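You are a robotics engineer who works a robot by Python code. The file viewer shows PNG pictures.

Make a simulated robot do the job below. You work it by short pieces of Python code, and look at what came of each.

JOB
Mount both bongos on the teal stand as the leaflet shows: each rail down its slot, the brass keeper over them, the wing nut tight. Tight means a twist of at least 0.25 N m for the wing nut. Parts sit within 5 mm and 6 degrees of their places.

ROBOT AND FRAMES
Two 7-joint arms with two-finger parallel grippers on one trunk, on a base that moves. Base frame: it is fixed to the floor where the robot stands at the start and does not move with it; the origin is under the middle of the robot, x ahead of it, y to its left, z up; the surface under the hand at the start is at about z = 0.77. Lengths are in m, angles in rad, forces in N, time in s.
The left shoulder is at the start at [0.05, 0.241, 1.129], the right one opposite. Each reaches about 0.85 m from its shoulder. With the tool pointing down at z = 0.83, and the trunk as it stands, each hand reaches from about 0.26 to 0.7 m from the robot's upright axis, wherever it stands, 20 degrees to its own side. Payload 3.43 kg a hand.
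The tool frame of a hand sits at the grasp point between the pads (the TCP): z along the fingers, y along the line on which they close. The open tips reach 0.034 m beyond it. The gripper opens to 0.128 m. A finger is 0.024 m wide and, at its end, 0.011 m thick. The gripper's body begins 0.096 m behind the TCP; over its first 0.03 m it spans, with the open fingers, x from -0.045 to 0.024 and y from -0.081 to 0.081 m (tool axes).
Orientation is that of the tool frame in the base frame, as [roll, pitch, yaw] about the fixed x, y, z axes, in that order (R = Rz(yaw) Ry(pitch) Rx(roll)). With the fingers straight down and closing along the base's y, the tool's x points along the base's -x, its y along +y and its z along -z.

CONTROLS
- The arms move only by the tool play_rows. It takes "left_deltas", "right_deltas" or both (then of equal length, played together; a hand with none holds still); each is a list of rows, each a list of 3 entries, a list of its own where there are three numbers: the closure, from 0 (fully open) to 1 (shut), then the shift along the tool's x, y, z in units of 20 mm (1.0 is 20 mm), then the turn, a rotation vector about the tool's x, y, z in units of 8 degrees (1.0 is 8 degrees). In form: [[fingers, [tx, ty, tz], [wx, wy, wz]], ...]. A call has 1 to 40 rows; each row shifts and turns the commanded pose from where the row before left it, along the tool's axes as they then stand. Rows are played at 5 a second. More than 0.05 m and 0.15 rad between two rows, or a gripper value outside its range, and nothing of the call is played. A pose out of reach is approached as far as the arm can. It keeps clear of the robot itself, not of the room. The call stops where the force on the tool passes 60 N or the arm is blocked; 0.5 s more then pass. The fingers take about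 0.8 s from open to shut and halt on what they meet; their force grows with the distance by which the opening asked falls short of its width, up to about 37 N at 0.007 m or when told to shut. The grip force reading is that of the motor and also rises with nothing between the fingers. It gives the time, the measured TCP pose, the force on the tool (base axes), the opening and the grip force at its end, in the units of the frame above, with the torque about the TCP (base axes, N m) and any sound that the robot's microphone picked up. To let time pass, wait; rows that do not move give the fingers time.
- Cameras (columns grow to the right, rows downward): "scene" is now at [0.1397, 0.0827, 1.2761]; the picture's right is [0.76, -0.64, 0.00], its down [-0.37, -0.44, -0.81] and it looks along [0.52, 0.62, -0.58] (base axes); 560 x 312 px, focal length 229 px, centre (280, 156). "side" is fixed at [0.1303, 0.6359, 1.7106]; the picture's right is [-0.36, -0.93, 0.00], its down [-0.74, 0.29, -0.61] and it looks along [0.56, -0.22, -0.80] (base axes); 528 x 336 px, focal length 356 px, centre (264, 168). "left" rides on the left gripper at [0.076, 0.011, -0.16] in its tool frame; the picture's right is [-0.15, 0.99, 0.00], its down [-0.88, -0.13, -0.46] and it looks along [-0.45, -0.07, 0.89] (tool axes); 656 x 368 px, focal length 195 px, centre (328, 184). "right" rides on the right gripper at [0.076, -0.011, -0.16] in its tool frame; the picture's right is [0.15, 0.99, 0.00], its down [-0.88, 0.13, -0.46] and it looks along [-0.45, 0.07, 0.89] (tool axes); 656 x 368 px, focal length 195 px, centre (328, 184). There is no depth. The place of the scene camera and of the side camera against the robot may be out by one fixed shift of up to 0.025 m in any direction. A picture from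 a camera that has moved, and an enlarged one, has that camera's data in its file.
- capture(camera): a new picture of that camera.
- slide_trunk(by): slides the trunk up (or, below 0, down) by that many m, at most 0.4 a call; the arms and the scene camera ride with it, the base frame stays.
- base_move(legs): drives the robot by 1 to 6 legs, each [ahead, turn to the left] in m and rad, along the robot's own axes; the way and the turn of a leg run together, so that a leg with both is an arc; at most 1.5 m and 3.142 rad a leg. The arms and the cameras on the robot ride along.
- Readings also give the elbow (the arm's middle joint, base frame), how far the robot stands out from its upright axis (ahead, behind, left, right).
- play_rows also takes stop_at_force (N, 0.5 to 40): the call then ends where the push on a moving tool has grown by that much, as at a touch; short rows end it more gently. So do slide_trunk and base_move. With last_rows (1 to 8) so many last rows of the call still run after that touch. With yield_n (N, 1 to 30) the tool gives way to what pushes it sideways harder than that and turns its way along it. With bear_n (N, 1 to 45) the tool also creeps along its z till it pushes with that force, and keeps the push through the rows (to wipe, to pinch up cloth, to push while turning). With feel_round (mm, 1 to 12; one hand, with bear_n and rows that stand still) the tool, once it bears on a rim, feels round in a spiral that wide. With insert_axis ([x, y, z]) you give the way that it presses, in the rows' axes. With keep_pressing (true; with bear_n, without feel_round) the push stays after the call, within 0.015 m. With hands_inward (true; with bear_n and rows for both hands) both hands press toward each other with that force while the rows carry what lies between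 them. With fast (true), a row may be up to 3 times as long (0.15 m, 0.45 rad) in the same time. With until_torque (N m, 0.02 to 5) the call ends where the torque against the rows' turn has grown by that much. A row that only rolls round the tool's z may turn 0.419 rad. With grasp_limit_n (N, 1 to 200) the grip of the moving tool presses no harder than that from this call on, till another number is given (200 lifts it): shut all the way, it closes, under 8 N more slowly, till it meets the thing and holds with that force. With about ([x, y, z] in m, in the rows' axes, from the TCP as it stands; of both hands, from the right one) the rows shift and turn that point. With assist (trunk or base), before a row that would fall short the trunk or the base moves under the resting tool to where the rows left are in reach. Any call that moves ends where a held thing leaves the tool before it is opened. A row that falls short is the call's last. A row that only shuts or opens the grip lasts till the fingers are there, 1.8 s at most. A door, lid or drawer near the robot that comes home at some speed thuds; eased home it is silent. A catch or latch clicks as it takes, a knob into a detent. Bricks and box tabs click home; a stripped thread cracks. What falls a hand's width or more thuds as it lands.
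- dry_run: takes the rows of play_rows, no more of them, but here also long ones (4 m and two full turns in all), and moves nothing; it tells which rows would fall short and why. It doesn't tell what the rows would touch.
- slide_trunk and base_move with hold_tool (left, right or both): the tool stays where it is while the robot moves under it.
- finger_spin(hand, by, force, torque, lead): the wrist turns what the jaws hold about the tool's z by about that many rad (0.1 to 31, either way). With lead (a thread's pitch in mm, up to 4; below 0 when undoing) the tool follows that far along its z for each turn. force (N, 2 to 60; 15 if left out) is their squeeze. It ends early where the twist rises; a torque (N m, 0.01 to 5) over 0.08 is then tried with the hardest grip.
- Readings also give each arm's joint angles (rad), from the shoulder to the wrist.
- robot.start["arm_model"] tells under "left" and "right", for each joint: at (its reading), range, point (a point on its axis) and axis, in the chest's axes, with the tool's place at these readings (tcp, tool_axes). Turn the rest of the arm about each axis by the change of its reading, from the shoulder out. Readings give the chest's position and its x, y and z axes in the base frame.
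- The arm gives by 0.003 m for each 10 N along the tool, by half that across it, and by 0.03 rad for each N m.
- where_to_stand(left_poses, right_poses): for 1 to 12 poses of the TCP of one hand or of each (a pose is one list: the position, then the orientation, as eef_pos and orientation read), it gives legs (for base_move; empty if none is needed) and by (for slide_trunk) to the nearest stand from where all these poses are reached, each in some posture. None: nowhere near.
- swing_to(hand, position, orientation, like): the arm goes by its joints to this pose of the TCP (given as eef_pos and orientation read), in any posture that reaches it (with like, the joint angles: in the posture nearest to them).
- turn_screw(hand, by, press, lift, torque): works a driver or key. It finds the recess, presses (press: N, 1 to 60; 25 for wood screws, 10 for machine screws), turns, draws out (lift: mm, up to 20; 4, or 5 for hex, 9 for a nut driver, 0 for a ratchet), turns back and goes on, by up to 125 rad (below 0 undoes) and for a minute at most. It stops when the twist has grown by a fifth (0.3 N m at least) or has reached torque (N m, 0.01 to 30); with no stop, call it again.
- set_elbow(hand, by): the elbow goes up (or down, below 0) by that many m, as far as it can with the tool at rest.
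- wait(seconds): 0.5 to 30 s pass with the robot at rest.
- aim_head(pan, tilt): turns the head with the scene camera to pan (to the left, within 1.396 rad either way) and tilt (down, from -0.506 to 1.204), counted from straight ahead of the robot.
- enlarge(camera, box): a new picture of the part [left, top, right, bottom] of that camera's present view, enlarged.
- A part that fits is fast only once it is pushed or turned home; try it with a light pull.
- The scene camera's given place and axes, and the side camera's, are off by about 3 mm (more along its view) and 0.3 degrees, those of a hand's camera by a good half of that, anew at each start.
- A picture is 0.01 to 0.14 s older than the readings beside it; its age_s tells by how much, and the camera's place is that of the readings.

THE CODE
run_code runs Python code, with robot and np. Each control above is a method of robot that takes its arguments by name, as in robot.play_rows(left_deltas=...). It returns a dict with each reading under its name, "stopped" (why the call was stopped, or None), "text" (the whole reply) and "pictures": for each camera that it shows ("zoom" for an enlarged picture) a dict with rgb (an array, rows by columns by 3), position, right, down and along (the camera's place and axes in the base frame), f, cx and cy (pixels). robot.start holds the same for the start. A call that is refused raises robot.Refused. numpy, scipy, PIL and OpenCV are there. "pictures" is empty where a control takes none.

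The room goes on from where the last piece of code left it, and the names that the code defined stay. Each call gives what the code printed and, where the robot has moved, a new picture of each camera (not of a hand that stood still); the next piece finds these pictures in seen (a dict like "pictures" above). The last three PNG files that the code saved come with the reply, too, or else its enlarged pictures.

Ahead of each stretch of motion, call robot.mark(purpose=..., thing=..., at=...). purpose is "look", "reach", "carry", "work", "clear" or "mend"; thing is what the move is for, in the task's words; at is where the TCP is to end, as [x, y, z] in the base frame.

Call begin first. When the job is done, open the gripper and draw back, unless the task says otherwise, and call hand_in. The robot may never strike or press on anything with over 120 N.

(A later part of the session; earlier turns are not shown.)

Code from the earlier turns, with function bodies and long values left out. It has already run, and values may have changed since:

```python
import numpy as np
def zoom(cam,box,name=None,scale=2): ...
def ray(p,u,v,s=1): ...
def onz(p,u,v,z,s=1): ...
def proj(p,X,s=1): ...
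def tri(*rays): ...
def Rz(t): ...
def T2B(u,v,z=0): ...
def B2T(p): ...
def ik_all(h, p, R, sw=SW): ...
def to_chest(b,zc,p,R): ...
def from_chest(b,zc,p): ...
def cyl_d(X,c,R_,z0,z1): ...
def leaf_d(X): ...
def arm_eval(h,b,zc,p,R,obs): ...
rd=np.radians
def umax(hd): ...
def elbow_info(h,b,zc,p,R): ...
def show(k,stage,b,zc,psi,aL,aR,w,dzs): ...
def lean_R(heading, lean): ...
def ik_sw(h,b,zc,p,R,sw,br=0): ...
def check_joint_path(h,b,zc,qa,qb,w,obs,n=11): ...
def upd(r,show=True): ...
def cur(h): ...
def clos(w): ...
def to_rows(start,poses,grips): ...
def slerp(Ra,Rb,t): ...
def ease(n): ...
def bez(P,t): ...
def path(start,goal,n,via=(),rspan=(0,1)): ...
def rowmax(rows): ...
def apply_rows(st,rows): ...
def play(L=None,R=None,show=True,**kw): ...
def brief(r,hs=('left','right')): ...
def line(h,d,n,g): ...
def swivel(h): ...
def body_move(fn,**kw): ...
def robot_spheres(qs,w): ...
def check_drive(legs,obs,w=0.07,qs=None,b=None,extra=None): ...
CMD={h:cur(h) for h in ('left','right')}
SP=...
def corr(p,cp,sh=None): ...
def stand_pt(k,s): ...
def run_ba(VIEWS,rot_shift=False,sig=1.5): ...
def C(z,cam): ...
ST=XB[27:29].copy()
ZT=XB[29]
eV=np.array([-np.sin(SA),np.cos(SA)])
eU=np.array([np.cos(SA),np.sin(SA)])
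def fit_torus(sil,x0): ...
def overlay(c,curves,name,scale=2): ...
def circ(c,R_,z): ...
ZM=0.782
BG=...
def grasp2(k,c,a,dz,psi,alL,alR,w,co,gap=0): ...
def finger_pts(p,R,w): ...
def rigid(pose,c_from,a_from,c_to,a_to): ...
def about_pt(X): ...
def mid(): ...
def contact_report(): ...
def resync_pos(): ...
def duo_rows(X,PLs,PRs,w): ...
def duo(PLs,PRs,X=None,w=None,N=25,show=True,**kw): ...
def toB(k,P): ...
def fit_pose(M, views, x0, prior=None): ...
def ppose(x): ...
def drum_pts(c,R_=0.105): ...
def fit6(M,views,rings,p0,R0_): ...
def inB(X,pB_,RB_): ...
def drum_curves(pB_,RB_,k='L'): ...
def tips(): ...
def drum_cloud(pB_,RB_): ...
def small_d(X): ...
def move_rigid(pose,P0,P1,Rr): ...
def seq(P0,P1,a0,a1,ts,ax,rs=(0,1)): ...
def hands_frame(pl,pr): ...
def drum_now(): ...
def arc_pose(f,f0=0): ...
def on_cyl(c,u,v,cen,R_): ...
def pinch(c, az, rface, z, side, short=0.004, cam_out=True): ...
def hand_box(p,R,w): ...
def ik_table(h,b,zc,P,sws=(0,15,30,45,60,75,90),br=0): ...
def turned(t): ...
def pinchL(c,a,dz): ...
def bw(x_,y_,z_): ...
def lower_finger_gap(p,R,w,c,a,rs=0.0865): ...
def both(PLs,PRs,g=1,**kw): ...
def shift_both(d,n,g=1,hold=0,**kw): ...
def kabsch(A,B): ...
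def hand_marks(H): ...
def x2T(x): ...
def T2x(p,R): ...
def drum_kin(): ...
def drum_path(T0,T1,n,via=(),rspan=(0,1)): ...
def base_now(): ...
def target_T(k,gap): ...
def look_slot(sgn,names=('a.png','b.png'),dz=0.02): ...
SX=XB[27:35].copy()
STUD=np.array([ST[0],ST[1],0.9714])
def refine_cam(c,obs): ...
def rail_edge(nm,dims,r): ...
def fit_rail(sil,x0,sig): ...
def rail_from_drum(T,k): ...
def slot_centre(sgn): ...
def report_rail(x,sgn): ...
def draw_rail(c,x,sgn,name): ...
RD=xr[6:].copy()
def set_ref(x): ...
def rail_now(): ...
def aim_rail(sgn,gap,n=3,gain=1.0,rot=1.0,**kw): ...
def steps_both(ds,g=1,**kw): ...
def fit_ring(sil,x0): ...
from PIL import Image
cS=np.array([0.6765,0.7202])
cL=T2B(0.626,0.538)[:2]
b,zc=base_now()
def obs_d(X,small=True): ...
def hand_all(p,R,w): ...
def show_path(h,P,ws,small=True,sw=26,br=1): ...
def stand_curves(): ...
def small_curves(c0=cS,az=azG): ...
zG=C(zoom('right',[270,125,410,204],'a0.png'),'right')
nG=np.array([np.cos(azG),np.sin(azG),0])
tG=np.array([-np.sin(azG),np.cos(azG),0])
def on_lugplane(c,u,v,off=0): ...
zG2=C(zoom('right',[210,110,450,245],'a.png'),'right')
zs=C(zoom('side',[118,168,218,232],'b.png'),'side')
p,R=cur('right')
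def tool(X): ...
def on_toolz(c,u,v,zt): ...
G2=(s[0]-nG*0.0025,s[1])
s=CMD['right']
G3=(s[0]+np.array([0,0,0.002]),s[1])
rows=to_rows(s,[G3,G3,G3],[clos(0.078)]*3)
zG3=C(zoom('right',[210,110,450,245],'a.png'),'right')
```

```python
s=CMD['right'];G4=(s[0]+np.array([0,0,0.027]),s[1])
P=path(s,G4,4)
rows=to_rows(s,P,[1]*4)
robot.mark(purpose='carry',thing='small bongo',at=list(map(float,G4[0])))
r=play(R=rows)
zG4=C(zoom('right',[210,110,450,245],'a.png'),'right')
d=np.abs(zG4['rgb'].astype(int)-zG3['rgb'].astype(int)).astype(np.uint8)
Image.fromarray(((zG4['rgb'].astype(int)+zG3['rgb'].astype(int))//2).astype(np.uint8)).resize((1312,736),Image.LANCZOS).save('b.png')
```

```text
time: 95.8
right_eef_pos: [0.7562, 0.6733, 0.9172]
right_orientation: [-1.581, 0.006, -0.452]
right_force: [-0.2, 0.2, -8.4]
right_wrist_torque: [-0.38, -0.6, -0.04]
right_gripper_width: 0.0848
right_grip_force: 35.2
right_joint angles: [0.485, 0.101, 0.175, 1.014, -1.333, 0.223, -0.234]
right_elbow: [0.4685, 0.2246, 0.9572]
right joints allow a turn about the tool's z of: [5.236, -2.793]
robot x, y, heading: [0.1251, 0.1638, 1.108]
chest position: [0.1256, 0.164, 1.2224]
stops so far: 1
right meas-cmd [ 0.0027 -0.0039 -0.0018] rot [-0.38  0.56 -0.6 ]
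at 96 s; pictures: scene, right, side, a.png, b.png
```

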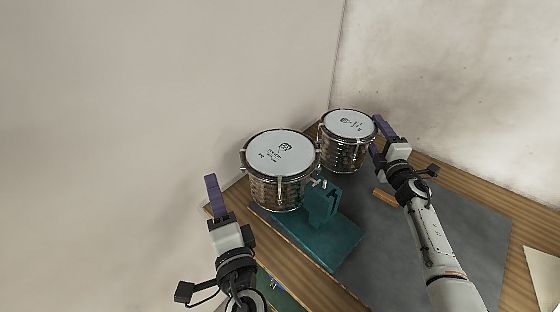

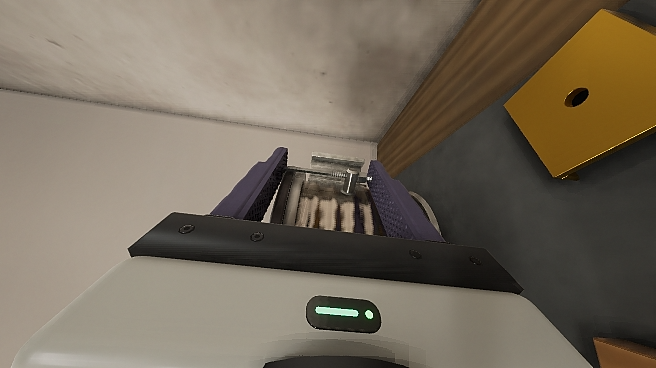

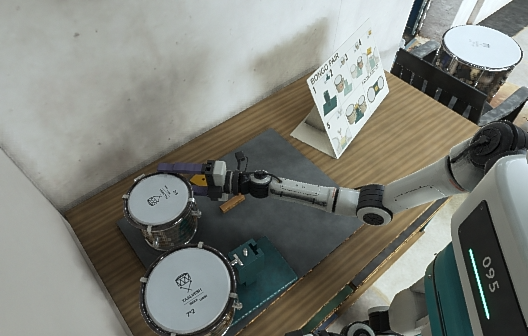

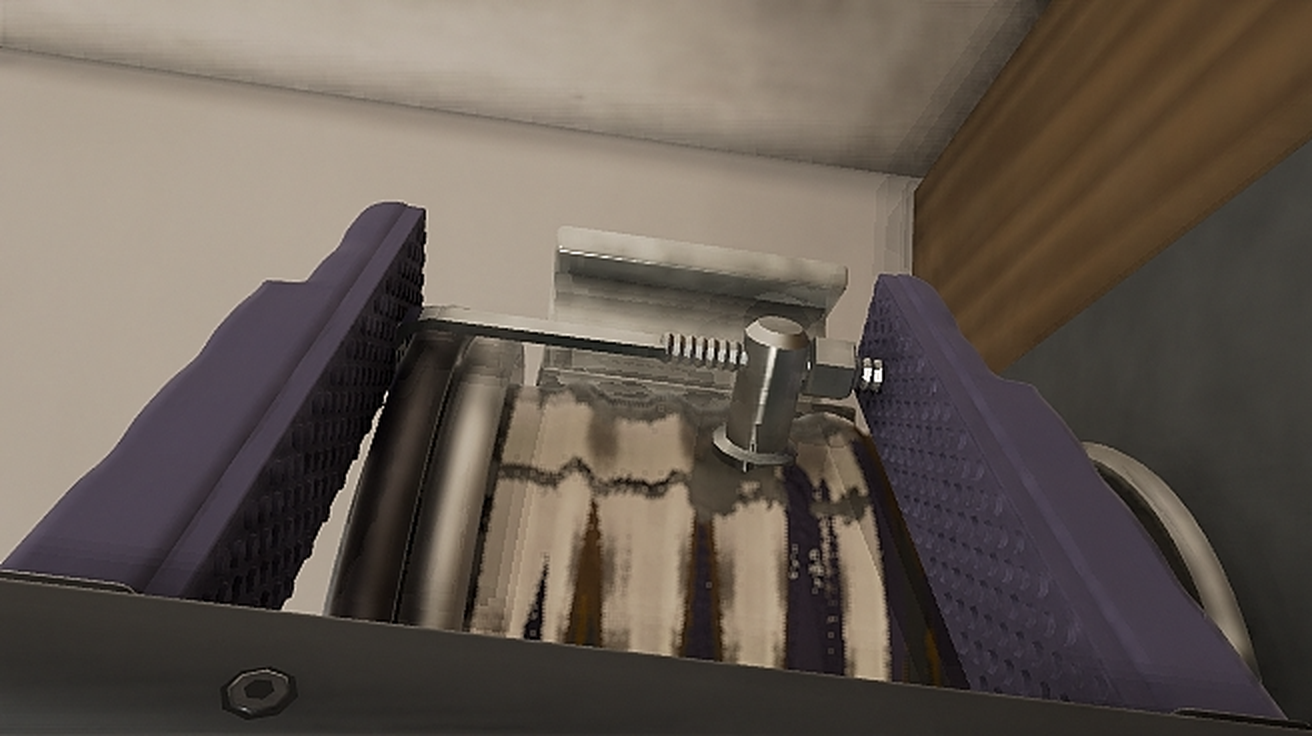

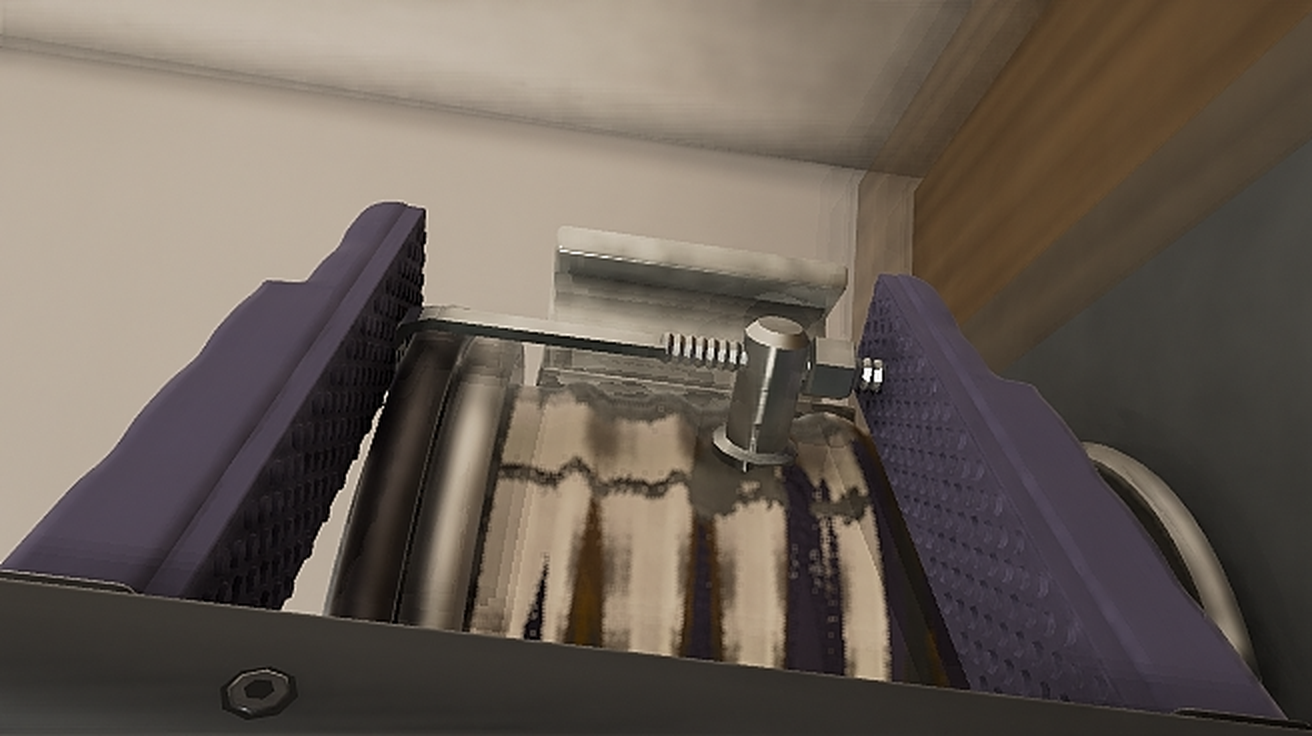

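```python
aS=rd(20.3)
TS0=(np.array([*cS,ZM]),Rz(aS))
HS=(TS0[1].T@(G2[0]-TS0[0]),TS0[1].T@G2[1])   # commanded hand pose in the drum's frame
def hand_of(T): return T[0]+T[1]@HS[0],T[1]@HS[1]
def drum_of(H): R=H[1]@HS[1].T;return H[0]-R@HS[0],R
t_=np.linspace(0,2*np.pi,48,endpoint=False)
DS=np.vstack([np.c_[r_*np.cos(t_),r_*np.sin(t_),0*t_+z_] for r_,z_ in((0.078,0),(0.077,0.025),(0.077,0.05),(0.077,0.075),(0.077,0.1),(0.087,0.125),(0.087,0.15))]+
  [[(0.1*np.cos(a),0.1*np.sin(a),z_) for a in rd(np.array([45,135,225,315])) for z_ in(0.06,0.08,0.1,0.12,0.15)]]+[[(x,y,z_) for x in(0.085,0.111) for y in(-0.015,0.015) for z_ in(0.057,0.09,0.126)]])
U3=np.r_[eU,0];V3=np.r_[eV,0]
def block_d(X):
    q=np.c_[np.abs((X[:,:2]-ST)@eU)-0.024,np.abs((X[:,:2]-ST)@eV)-0.035,X[:,2]-ZT]
    return np.minimum(np.linalg.norm(np.maximum(q,0),axis=1)+np.minimum(q.max(1),0),cyl_d(X,ST,0.004,0.9,0.9714))
def large_d(X): return np.minimum.reduce([cyl_d(X,cL,0.1005,0.947,0.973),cyl_d(X,cL,0.089,0.82,0.95)]+[cyl_d(X,cL+0.104*np.array([np.cos(rd(a+18)),np.sin(rd(a+18))]),0.008,0.88,0.975) for a in (41,131,221,311)])
def arm_pts(h,p,R,sw):
    pc,Rc=to_chest(b,zc,p,R);o=ik_all(h,pc,Rc,np.array([rd(sw)]))
    if o is None: return None
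    Q,E,mg,W,d=o;E=from_chest(b,zc,E)[0];W=p-R[:,2]*0.236
    return E[None]+(W-E)[None]*np.linspace(0,1,8)[:,None],Q[:,0],mg[:,0],d
def eval_carry(P,sw=8,show=True):
    out=[]
    for T in P:
        X=T[0]+DS@T[1].T;H=hand_of(T);Y=hand_all(*H,0.085);a=arm_pts('right',*H,sw)
        if a is None: out.append([0,0,0,0,-1,-1,1]);continue
        o=[block_d(X).min(),large_d(X).min(),min(block_d(Y).min(),large_d(Y).min()),leaf_d(Y).min(),leaf_d(a[0]).min()-0.06,a[2][1],a[3]];out.append(o)
        if show: print(B2T(T[0]).round(3),'yaw %.0f'%(np.degrees(np.arctan2(T[1][1,0],T[1][0,0]))-18),np.round(o,3),a[1][1].round(2))
    return np.array(out)
b,zc=base_now()
T0=drum_of(CMD['right'])
c1=ST-eV*(0.0211+0.1077)
T1=(np.array([*c1,ZT-0.057+0.012]),Rz(BG['S']['a1']))
for via,rs in (([T2B(0.86,0.33,0.90),T2B(0.70,0.19,0.915),T2B(0.605,0.19,0.905)],(0,0.85)),([T2B(0.85,0.34,0.90),T2B(0.72,0.22,0.915),T2B(0.605,0.195,0.905)],(0,0.7))):
    P=path(T0,T1,20,via=via,rspan=rs);eval_carry(P);print()
```

```text
[0.865 0.463 0.818] yaw 4 [0.139 0.063 0.131 0.22  0.206 0.582 0.549] [ 0.47  0.18  0.09  1.04 -1.27  0.24 -0.19]
[0.862 0.446 0.828] yaw 7 [0.134 0.06  0.155 0.197 0.191 0.605 0.542] [ 0.45  0.2   0.14  1.09 -1.43  0.33 -0.02]
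[0.857 0.425 0.839] yaw 11 [0.129 0.058 0.183 0.17  0.17  0.63  0.535] [ 0.42  0.23  0.2   1.14 -1.52  0.46  0.08]
[0.849 0.401 0.851] yaw 15 [0.121 0.06  0.204 0.141 0.147 0.658 0.527] [ 0.4   0.26  0.27  1.19 -1.56  0.6   0.14]
[0.836 0.374 0.862] yaw 20 [0.103 0.059 0.215 0.111 0.12  0.686 0.521] [ 0.38  0.28  0.34  1.23 -1.57  0.76  0.17]
[0.819 0.345 0.873] yaw 26 [0.085 0.078 0.225 0.084 0.092 0.713 0.516] [ 0.36  0.31  0.4   1.27 -1.56  0.92  0.19]
[0.798 0.317 0.883] yaw 32 [0.066 0.088 0.219 0.061 0.065 0.738 0.512] [ 0.35  0.34  0.46  1.29 -1.54  1.08  0.21]
[0.774 0.29  0.891] yaw 38 [0.068 0.101 0.211 0.044 0.044 0.758 0.509] [ 0.34  0.36  0.51  1.31 -1.51  1.24  0.22]
[0.747 0.267 0.897] yaw 45 [0.066 0.099 0.197 0.036 0.03  0.622 0.507] [ 0.33  0.37  0.55  1.32 -1.48  1.39  0.23]
[0.721 0.248 0.901] yaw 52 [0.061 0.105 0.173 0.035 0.023 0.492 0.506] [ 0.33  0.38  0.56  1.32 -1.45  1.52  0.23]
[0.695 0.234 0.904] yaw 58 [0.048 0.112 0.15  0.036 0.024 0.379 0.505] [ 0.33  0.38  0.56  1.33 -1.43  1.63  0.24]
[0.672 0.225 0.905] yaw 65 [0.045 0.119 0.127 0.046 0.031 0.285 0.506] [ 0.35  0.38  0.54  1.32 -1.4   1.72  0.24]
[0.652 0.221 0.906] yaw 71 [0.048 0.111 0.107 0.056 0.046 0.209 0.509] [ 0.37  0.37  0.5   1.31 -1.38  1.8   0.24]
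[0.636 0.223 0.906] yaw 77 [0.031 0.104 0.088 0.07  0.065 0.148 0.514] [ 0.4   0.37  0.45  1.28 -1.37  1.86  0.24]
[0.624 0.228 0.905] yaw 83 [0.025 0.098 0.069 0.091 0.089 0.099 0.521] [ 0.44  0.36  0.39  1.23 -1.37  1.91  0.22]
[0.616 0.235 0.904] yaw 86 [0.02  0.091 0.053 0.106 0.107 0.082 0.525] [ 0.47  0.34  0.35  1.21 -1.37  1.93  0.21]
[0.611 0.244 0.903] yaw 86 [0.015 0.083 0.043 0.115 0.116 0.103 0.523] [ 0.47  0.33  0.33  1.22 -1.37  1.9   0.21]
[0.609 0.253 0.903] yaw 86 [0.013 0.075 0.035 0.124 0.124 0.121 0.523] [ 0.47  0.32  0.31  1.22 -1.38  1.89  0.21]
[0.608 0.261 0.902] yaw 86 [0.012 0.067 0.029 0.132 0.131 0.137 0.525] [ 0.48  0.32  0.29  1.21 -1.38  1.87  0.2 ]
[0.608 0.267 0.902] yaw 86 [0.012 0.06  0.023 0.138 0.137 0.148 0.527] [ 0.5   0.31  0.28  1.19 -1.38  1.86  0.2 ]

[0.864 0.464 0.818] yaw 5 [0.138 0.062 0.132 0.22  0.206 0.583 0.55 ] [ 0.47  0.18  0.09  1.03 -1.27  0.25 -0.19]
[0.861 0.449 0.828] yaw 8 [0.133 0.057 0.156 0.197 0.19  0.608 0.545] [ 0.46  0.21  0.14  1.07 -1.42  0.36 -0.04]
[0.855 0.429 0.839] yaw 13 [0.127 0.055 0.186 0.172 0.17  0.637 0.54 ] [ 0.45  0.24  0.2   1.1  -1.49  0.49  0.05]
[0.847 0.406 0.851] yaw 18 [0.117 0.056 0.207 0.145 0.146 0.67  0.537] [ 0.44  0.27  0.26  1.13 -1.52  0.65  0.09]
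[0.835 0.382 0.862] yaw 24 [0.099 0.055 0.218 0.12  0.121 0.706 0.536] [ 0.45  0.3   0.32  1.13 -1.52  0.82  0.11]
[0.819 0.356 0.873] yaw 31 [0.082 0.071 0.218 0.1   0.096 0.744 0.537] [ 0.45  0.34  0.37  1.12 -1.51  1.    0.12]
[0.799 0.329 0.883] yaw 38 [0.065 0.079 0.207 0.08  0.075 0.78  0.54 ] [ 0.47  0.38  0.4   1.1  -1.49  1.17  0.12]
[0.776 0.304 0.891] yaw 46 [0.069 0.089 0.194 0.071 0.059 0.663 0.544] [ 0.49  0.41  0.43  1.08 -1.47  1.34  0.12]
[0.752 0.282 0.897] yaw 54 [0.06  0.081 0.181 0.068 0.05  0.505 0.548] [ 0.51  0.43  0.43  1.05 -1.45  1.5   0.12]
[0.726 0.263 0.901] yaw 62 [0.053 0.093 0.16  0.062 0.05  0.361 0.551] [ 0.53  0.44  0.42  1.03 -1.43  1.65  0.12]
[0.701 0.248 0.904] yaw 70 [0.034 0.098 0.132 0.063 0.057 0.234 0.554] [ 0.56  0.44  0.4   1.01 -1.42  1.77  0.12]
[0.677 0.238 0.905] yaw 79 [0.043 0.097 0.105 0.071 0.072 0.126 0.556] [ 0.58  0.43  0.36  0.98 -1.4   1.88  0.12]
[0.657 0.232 0.906] yaw 86 [0.025 0.095 0.082 0.089 0.093 0.034 0.56 ] [ 0.62  0.41  0.32  0.96 -1.4   1.97  0.11]
[0.64  0.231 0.906] yaw 86 [0.023 0.095 0.071 0.093 0.096 0.05  0.544] [ 0.55  0.38  0.34  1.08 -1.38  1.96  0.16]
[0.627 0.234 0.905] yaw 86 [0.021 0.092 0.061 0.1   0.103 0.068 0.534] [ 0.5   0.36  0.34  1.15 -1.37  1.94  0.19]
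[0.618 0.239 0.904] yaw 86 [0.017 0.087 0.051 0.109 0.11  0.088 0.527] [ 0.48  0.34  0.34  1.19 -1.37  1.92  0.2 ]
[0.612 0.246 0.903] yaw 86 [0.014 0.081 0.042 0.117 0.118 0.106 0.524] [ 0.47  0.33  0.32  1.21 -1.37  1.9   0.21]
[0.609 0.254 0.903] yaw 86 [0.013 0.073 0.035 0.126 0.125 0.123 0.524] [ 0.48  0.32  0.31  1.21 -1.38  1.88  0.21]
[0.608 0.262 0.902] yaw 86 [0.012 0.066 0.029 0.132 0.132 0.137 0.525] [ 0.49  0.32  0.29  1.21 -1.38  1.87  0.2 ]
[0.608 0.267 0.902] yaw 86 [0.012 0.06  0.023 0.138 0.137 0.148 0.527] [ 0.5   0.31  0.28  1.19 -1.38  1.86  0.2 ]
at 96 s; pictures: none, as the robot has not moved
```

```python
print(swivel('right'))
via=[T2B(0.85,0.345,0.90),T2B(0.72,0.235,0.915),T2B(0.607,0.205,0.905)]
for rs in ((0,0.75),(0,0.8),(0,0.85)):
    P=path(T0,T1,22,via=via,rspan=rs)
    for sw in (0,10,20,30):
        o=eval_carry(P,sw,False);print(rs,sw,o[:-5].min(0).round(3),o.min(0)[5].round(3),o.max(0)[6].round(3))
P=path(T0,T1,22,via=via,rspan=(0,0.8))
rows=to_rows(CMD['right'],[hand_of(T) for T in P],[1]*len(P));print(rowmax(rows));print(robot.dry_run(right_deltas=rows)['text'])
```

```text
(np.float64(0.0), np.float64(0.5526784344639528))
(0, 0.75) 0 [ 0.016  0.051  0.053  0.066  0.051 -0.003  0.531] -0.003 0.551
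(0, 0.75) 10 [0.016 0.051 0.053 0.066 0.051 0.089 0.531] 0.089 0.551
(0, 0.75) 20 [0.016 0.051 0.053 0.066 0.049 0.175 0.531] 0.175 0.551
(0, 0.75) 30 [0.016 0.051 0.053 0.066 0.046 0.255 0.531] 0.255 0.551
(0, 0.8) 0 [0.016 0.052 0.053 0.061 0.046 0.006 0.523] 0.006 0.55
(0, 0.8) 10 [0.016 0.052 0.053 0.061 0.046 0.1   0.523] 0.1 0.55
(0, 0.8) 20 [0.016 0.052 0.053 0.061 0.046 0.19  0.523] 0.19 0.55
(0, 0.8) 30 [0.016 0.052 0.053 0.061 0.045 0.275 0.523] 0.275 0.55
(0, 0.85) 0 [0.016 0.052 0.054 0.055 0.043 0.019 0.513] 0.019 0.55
(0, 0.85) 10 [0.016 0.052 0.054 0.055 0.043 0.116 0.513] 0.116 0.55
(0, 0.85) 20 [0.016 0.052 0.054 0.055 0.043 0.211 0.513] 0.211 0.55
(0, 0.85) 30 [0.016 0.052 0.054 0.055 0.043 0.3   0.513] 0.3 0.55
(np.float64(0.024807787240767834), np.float64(0.11385317707494262))
every row is in reach
at 96 s; pictures: scene, side
```

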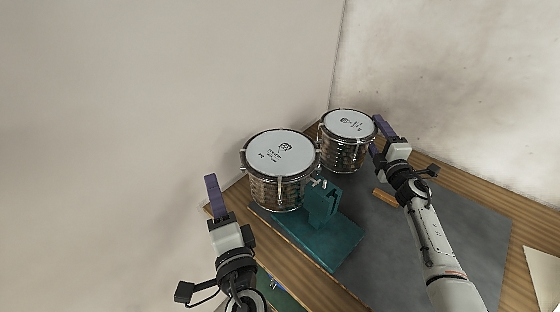

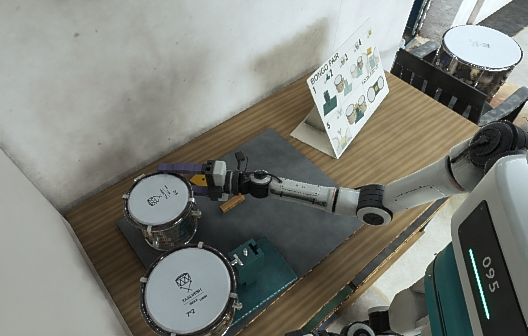

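```python
P=path(T0,T1,22,via=[T2B(0.85,0.345,0.90),T2B(0.72,0.24,0.915),T2B(0.607,0.21,0.905)],rspan=(0,0.88))
o=eval_carry(P,0,False);print(o.min(0).round(3))
eval_carry([(T1[0]-np.array([0,0,dz]),T1[1]) for dz in (0,0.04,0.082)],0)
rows=to_rows(CMD['right'],[hand_of(T) for T in P],[1]*len(P));t=robot.dry_run(right_deltas=rows)['text'];print(t)
if t.startswith('every row'):
    robot.mark(purpose='carry',thing='small bongo',at=list(map(float,hand_of((T1[0]-np.array([0,0,0.081]),T1[1]))[0])))
    r=play(R=rows)
    cs,cd=look_slot(-1,('a.png','b.png'),dz=0.025)
    zG5=C(zoom('right',[210,110,450,245],'c.png'),'right')
```

```text
[0.012 0.052 0.023 0.056 0.044 0.026 0.506]
[0.608 0.267 0.902] yaw 86 [0.012 0.06  0.023 0.138 0.14  0.069 0.527] [ 0.52  0.24  0.39  1.19 -1.5   1.94  0.21]
[0.608 0.267 0.862] yaw 86 [-0.009  0.06   0.023  0.135  0.137  0.062  0.544] [ 0.51  0.24  0.39  1.08 -1.54  1.94  0.07]
[0.608 0.267 0.82 ] yaw 86 [-0.009  0.06   0.023  0.135  0.135  0.063  0.565] [ 0.53  0.24  0.39  0.92 -1.6   1.94 -0.09]
every row is in reach
time: 101.2
right_eef_pos: [0.5469, 0.5133, 1.0094]
right_orientation: [-1.571, 0.006, 1.016]
right_force: [0.2, -0.1, -8.0]
right_wrist_torque: [0.58, -0.51, -0.05]
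right_gripper_width: 0.0848
right_grip_force: 35.9
right_joint angles: [0.463, 0.574, -0.096, 1.204, -1.011, 1.604, 0.11]
right_elbow: [0.5699, 0.1407, 0.9957]
right joints allow a turn about the tool's z of: [3.142, -3.142]
robot x, y, heading: [0.1251, 0.1638, 1.108]
chest position: [0.1254, 0.1636, 1.2221]
stops so far: 1
right meas-cmd [ 0.0008 -0.0009 -0.0008] rot [-0.3   0.17 -0.44]
at 101 s; pictures: scene, right, side, a.png, b.png, c.png
```

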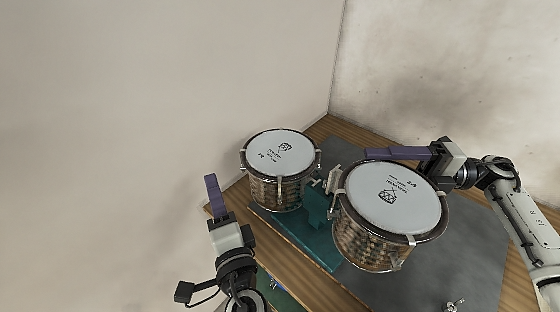

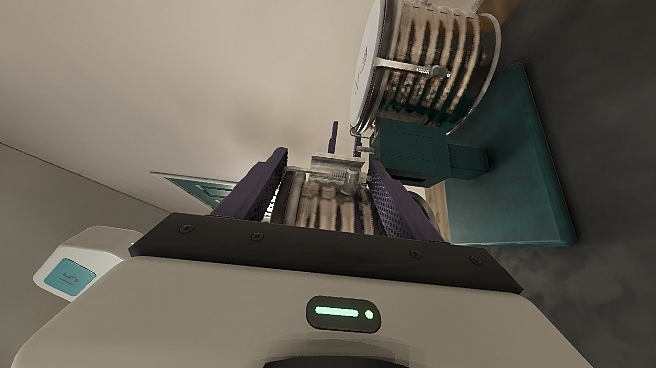

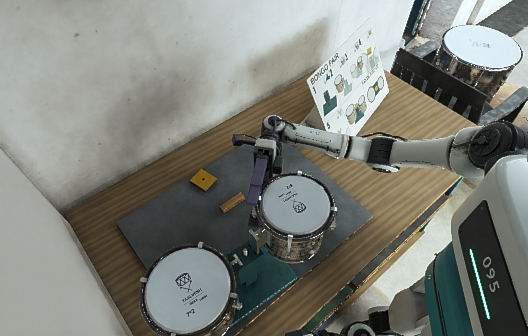

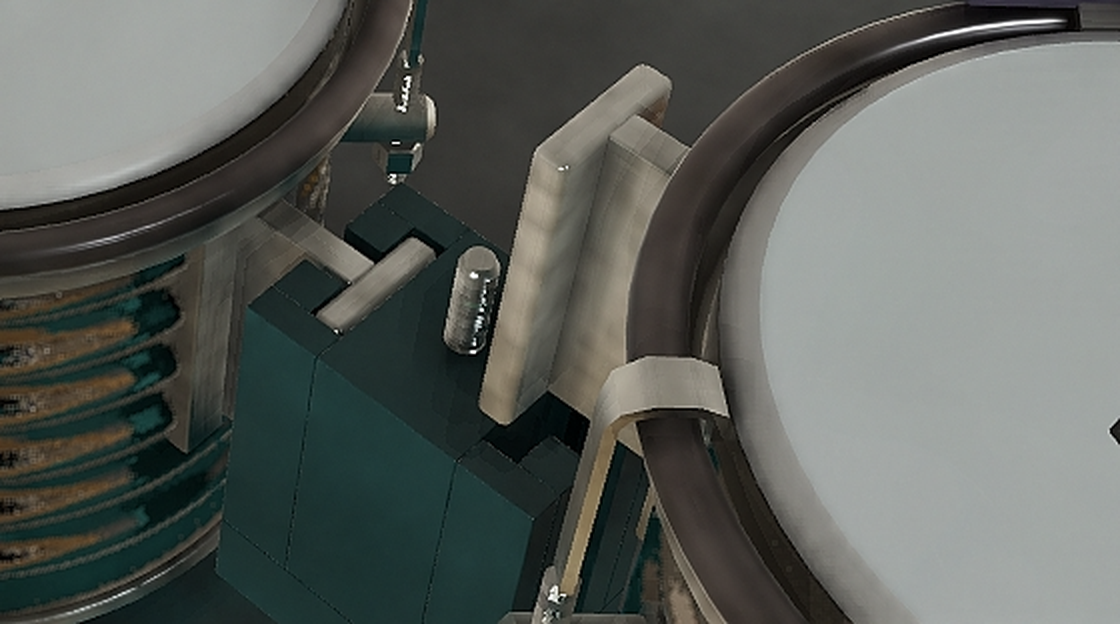

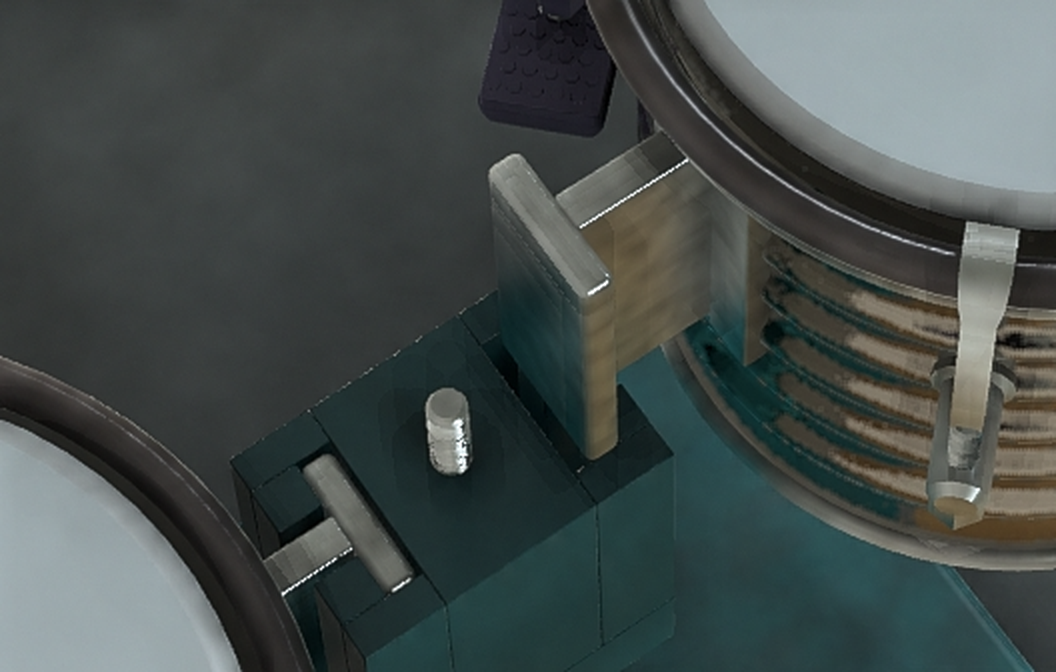

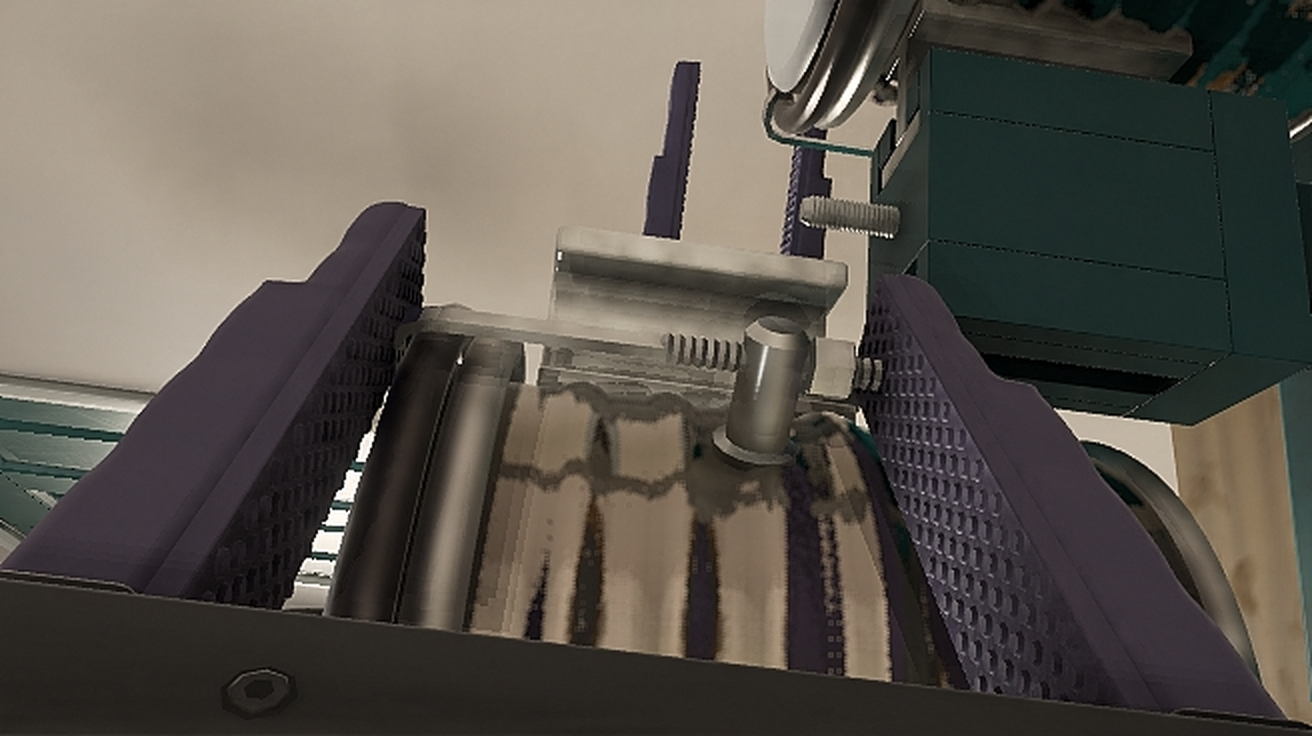

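```python
print(SP); print(SX)
for c in (cs,cd):
    print({k:proj(c,stand_pt(k,SX),2)[0].round(0).tolist() for k in SP},proj(c,STUD,2)[0].round(0))
x0=np.r_[slot_centre(-1)+[0,0,0.012],BG['S']['a1'],0,0,RD]
def bright(c,g=0.6):
    c=dict(c);c['rgb']=(255*(np.asarray(c['rgb'])/255.)**g).astype(np.uint8);return c
draw_rail(bright(cs),x0,-1,'a.png');draw_rail(bright(cd),x0,-1,'b.png')
```

```text
{'FL': (-1, 1, 0), 'FR': (-1, -1, 0), 'BL': (1, 1, 0), 'BR': (1, -1, 0), 'sF+': (-1, 2, 0), 'sF-': (-1, -2, 0), 'sB+': (1, 2, 0), 'sB-': (1, -2, 0), 'bFL': (-1, 1, 1), 'bFR': (-1, -1, 1), 'bBL': (1, 1, 1), 'bBR': (1, -1, 1)}
[0.4635 0.567  0.9472 0.2488 0.0236 0.0346 0.017  0.0895]
{'FL': [247.0, 312.0], 'FR': [534.0, 526.0], 'BL': [401.0, 188.0], 'BR': [685.0, 383.0], 'sF+': [316.0, 364.0], 'sF-': [457.0, 468.0], 'sB+': [470.0, 235.0], 'sB-': [609.0, 331.0], 'bFL': [215.0, 578.0], 'bFR': [468.0, 785.0], 'bBL': [355.0, 455.0], 'bBR': [607.0, 646.0]} [481. 265.]
{'FL': [368.0, 659.0], 'FR': [674.0, 454.0], 'BL': [232.0, 461.0], 'BR': [534.0, 268.0], 'sF+': [447.0, 605.0], 'sF-': [598.0, 505.0], 'sB+': [311.0, 411.0], 'sB-': [459.0, 316.0], 'bFL': [392.0, 826.0], 'bFR': [673.0, 633.0], 'bBL': [267.0, 640.0], 'bBR': [544.0, 457.0]} [448. 404.]
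at 101 s; pictures: a.png, b.png
```

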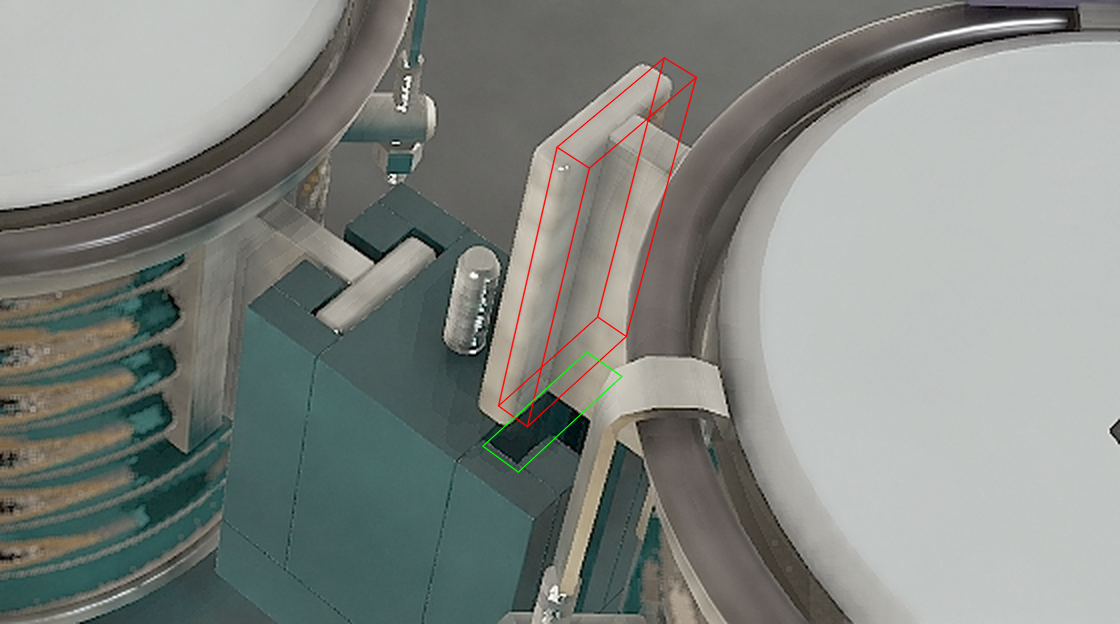

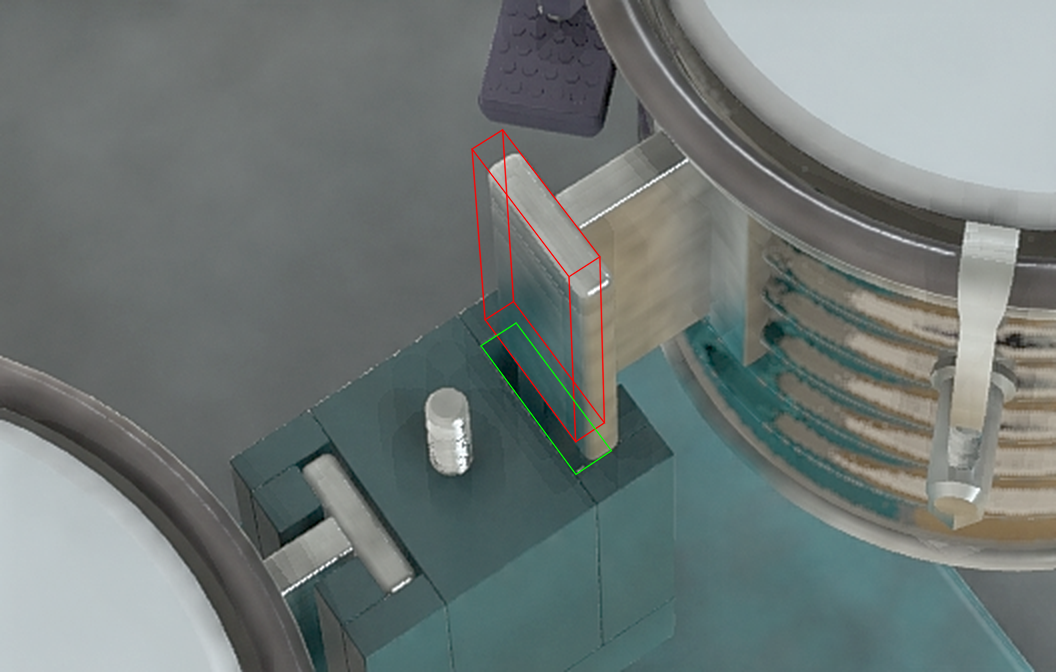

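```python
from scipy.ndimage import map_coordinates,gaussian_filter
def snap(c,a,b_,n=6,w=4):
    im=np.array(Image.fromarray(np.asarray(c['rgb'])).resize((c['rgb'].shape[1]*2,c['rgb'].shape[0]*2),Image.BICUBIC)).astype(float)
    a=np.array(a,float);b_=np.array(b_,float);t=(b_-a)/np.linalg.norm(b_-a);nr=np.array([-t[1],t[0]]);out=[]
    for f in np.linspace(0,1,n):
        p=a+(b_-a)*f;ss=np.arange(-w-1,w+1.01,0.25);pr=[]
        for s_ in ss:
            q=p[None]+nr*s_+t[None]*np.linspace(-4,4,9)[:,None]
            pr.append([map_coordinates(im[...,k],[q[:,1],q[:,0]],order=1).mean() for k in range(3)])
        g=np.linalg.norm(np.gradient(gaussian_filter(np.array(pr),(2,0)),axis=0),axis=1)[4:-4];out.append(tuple(p+nr*ss[4:-4][g.argmax()]))
    return out
def edges(c,E): return [(nm,uv) for nm,(a,b_,n) in E.items() for uv in snap(c,a,b_,n)]
cs2=refine_cam(cs,{'FL':(248,308),'FR':(533,521),'BL':(402,184),'sF+':(318,359),'sF-':(458,463),'sB+':(470,231),'stud':(480,261)})
cd2=refine_cam(cd,{'FL':(368,659),'FR':(674,453),'BL':(231,461),'sF+':(446,605),'sF-':(597,504),'sB+':(311,409),'sB-':(459,314),'stud':(447,404)})
Es={'++*':((531,165),(482,395),6),'+*+':((545,141),(632,72),4),'--*':((671,95),(666,120),2),'*-+':((652,67),(663,74),2),'*+-':((488,414),(499,421),2),'-*-':((518,417),(540,397),2)}
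Ed={'+-*':((490,185),(498,325),5),'*-+':((497,163),(507,157),2),'-*+':((526,163),(551,196),2),'-+*':((617,385),(618,435),3),'*+-':((601,457),(611,450),2),'+*-':((510,355),(580,449),4)}
sil=[(cs2,edges(cs,Es)),(cd2,edges(cd,Ed))]
x,f=fit_rail(sil,x0,np.array([0.01,0.01,0.01,0.05,0.03,0.03,0.0001,0.0001,0.0002]));report_rail(x,-1);print(f.round(1))
draw_rail(bright(cs2),x,-1,'a.png');draw_rail(bright(cd2),x,-1,'b.png')
```

```text
cam [ 0.    0.21 -0.64 -0.06 -0.02 -0.02] res 1.0
cam [ 0.08 -0.1   0.25 -0.02 -0.   -0.01] res 1.2
foot off (back, left, up) mm [-6.42  0.75 14.48] yaw off -0.51 tilt [-0.09  0.42] dims [ 6.7447 30.354  69.1367]
[ 0.4  0.2  0.1  0.1  0.1 -0.1 -0.2 -0.2  0.2  0.4  0.2 -0.1 -0.6 -0.6
 -0.5 -0.6  0.4  0.2 -0.3  0.2  0.8 -1.9  0.1  0.7  0.8  0.3  0.2  0.1
  0.5  0.3  0.2  0.1  0.3  0.1  0.2  0.6 -0.6 -0.1  0.2 -0.2 -0.1  0.2
  2.   0.1  0. ]
at 101 s; pictures: a.png, b.png
```

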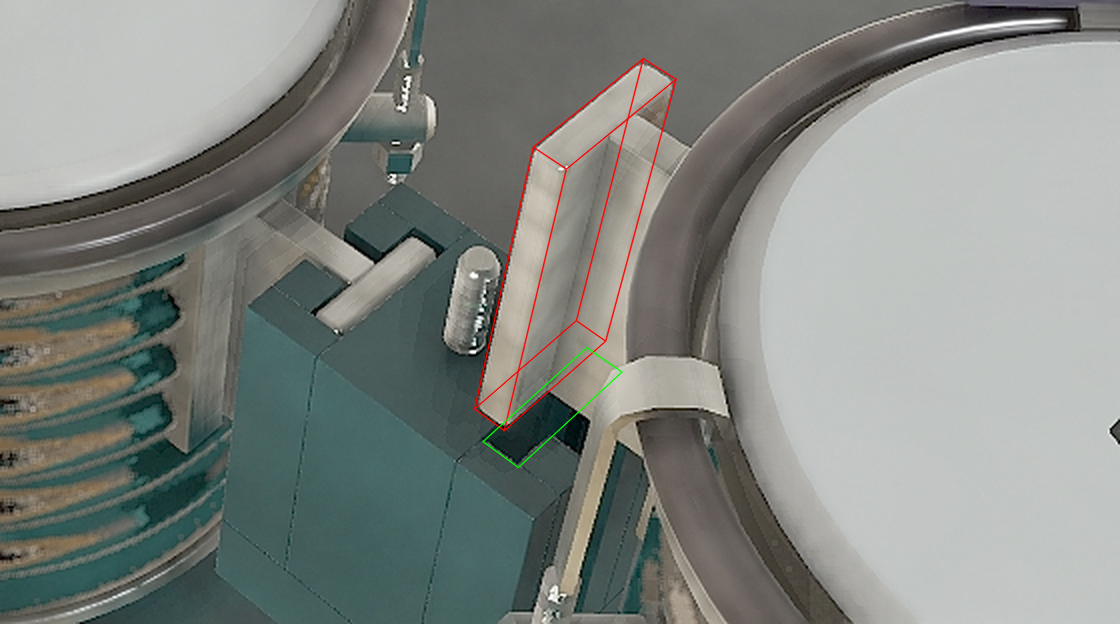

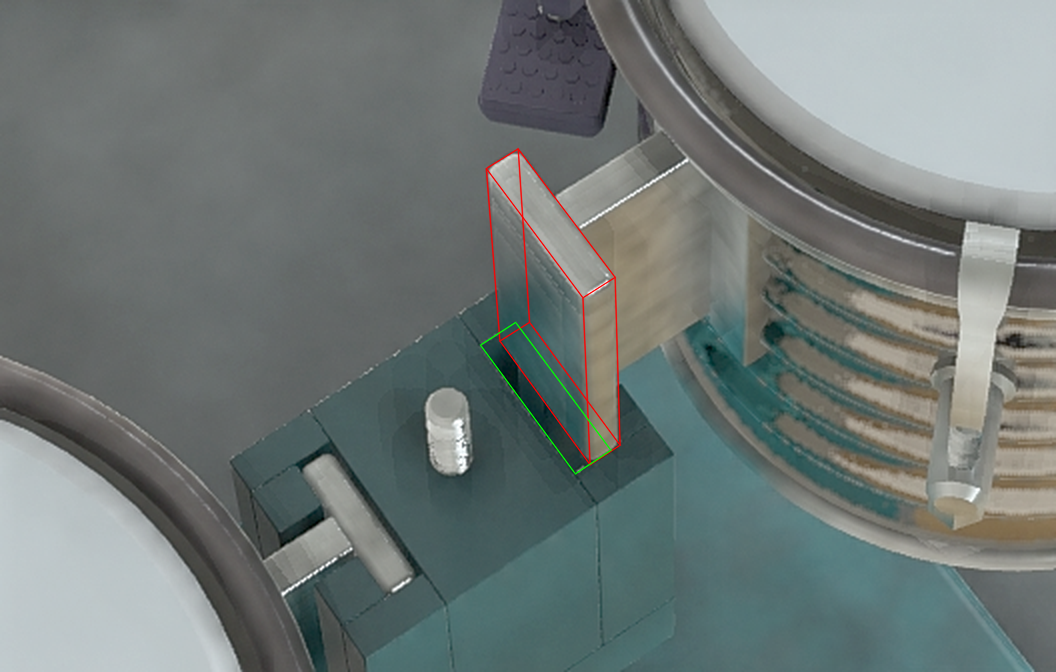

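```python
def aim1(x,sgn,gap,n=3,rot=1.0,off=(0,0),**kw):
    T0=x2T(x[:6]);a=BG['S']['a1'];tg=slot_centre(sgn)+[0,0,gap]+U3*off[0]+V3*off[1]
    P=path(T0,(tg,slerp(T0[1],Rz(a),rot)),n);s=CMD['right']
    H=[(p+R@T0[1].T@(s[0]-T0[0]),R@T0[1].T@s[1]) for p,R in P]
    return play(R=to_rows(s,H,[1]*n),**kw)
def auto_sil(c,x,spec,w=7):
    p,R=x2T(x[:6]);out=[]
    for nm,(f0,f1,n) in spec.items():
        a,b_=rail_edge(nm,x[6:9],0.001)@R.T+p;cen=p+R@np.array([0,0,x[8]/2])
        o=np.array(c['position']);nn=np.cross(b_-a,a-o);nn/=np.linalg.norm(nn);nn*=np.sign(nn@(a-cen))
        q=proj(c,np.array([a+(b_-a)*f0+nn*0.001,a+(b_-a)*f1+nn*0.001]),2)
        out+=[(nm,uv) for uv in snap(c,q[0],q[1],n,w)]
    return out
r=aim1(x,-1,0.0035,n=4)
cs,cd=look_slot(-1,('a.png','b.png'),dz=0.025)
for c in (cs,cd):
    print({k:proj(c,stand_pt(k,SX),2)[0].round(0).tolist() for k in list(SP)[:8]},proj(c,STUD,2)[0].round(0))
x1=np.r_[slot_centre(-1)+[0,0,0.0035],BG['S']['a1'],0,0,x[6:]]
Image.fromarray(np.asarray(bright(cs)['rgb'])).resize((1120,624),Image.LANCZOS).save('a.png')
Image.fromarray(np.asarray(bright(cd)['rgb'])).resize((1056,672),Image.LANCZOS).save('b.png')
```

```text
time: 102.4
right_eef_pos: [0.5521, 0.5123, 0.9985]
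right_orientation: [-1.573, 0.002, 1.019]
right_force: [-0.1, 0.8, -8.2]
right_wrist_torque: [0.57, -0.47, -0.01]
right_gripper_width: 0.0848
right_grip_force: 35.3
right_joint angles: [0.48, 0.569, -0.108, 1.145, -1.018, 1.627, 0.065]
right_elbow: [0.5732, 0.1448, 0.9959]
right joints allow a turn about the tool's z of: [3.142, -3.142]
robot x, y, heading: [0.1251, 0.1638, 1.108]
chest position: [0.1254, 0.1635, 1.2221]
stops so far: 1
right meas-cmd [-0.0003 -0.0034 -0.0013] rot [-0.26  0.37 -0.78]
{'FL': [247.0, 312.0], 'FR': [534.0, 525.0], 'BL': [401.0, 188.0], 'BR': [685.0, 382.0], 'sF+': [316.0, 363.0], 'sF-': [457.0, 468.0], 'sB+': [470.0, 235.0], 'sB-': [609.0, 330.0]} [481. 264.]
{'FL': [368.0, 659.0], 'FR': [674.0, 454.0], 'BL': [232.0, 461.0], 'BR': [534.0, 268.0], 'sF+': [447.0, 605.0], 'sF-': [598.0, 505.0], 'sB+': [311.0, 411.0], 'sB-': [459.0, 316.0]} [448. 404.]
at 102 s; pictures: scene, right, side, a.png, b.png
```

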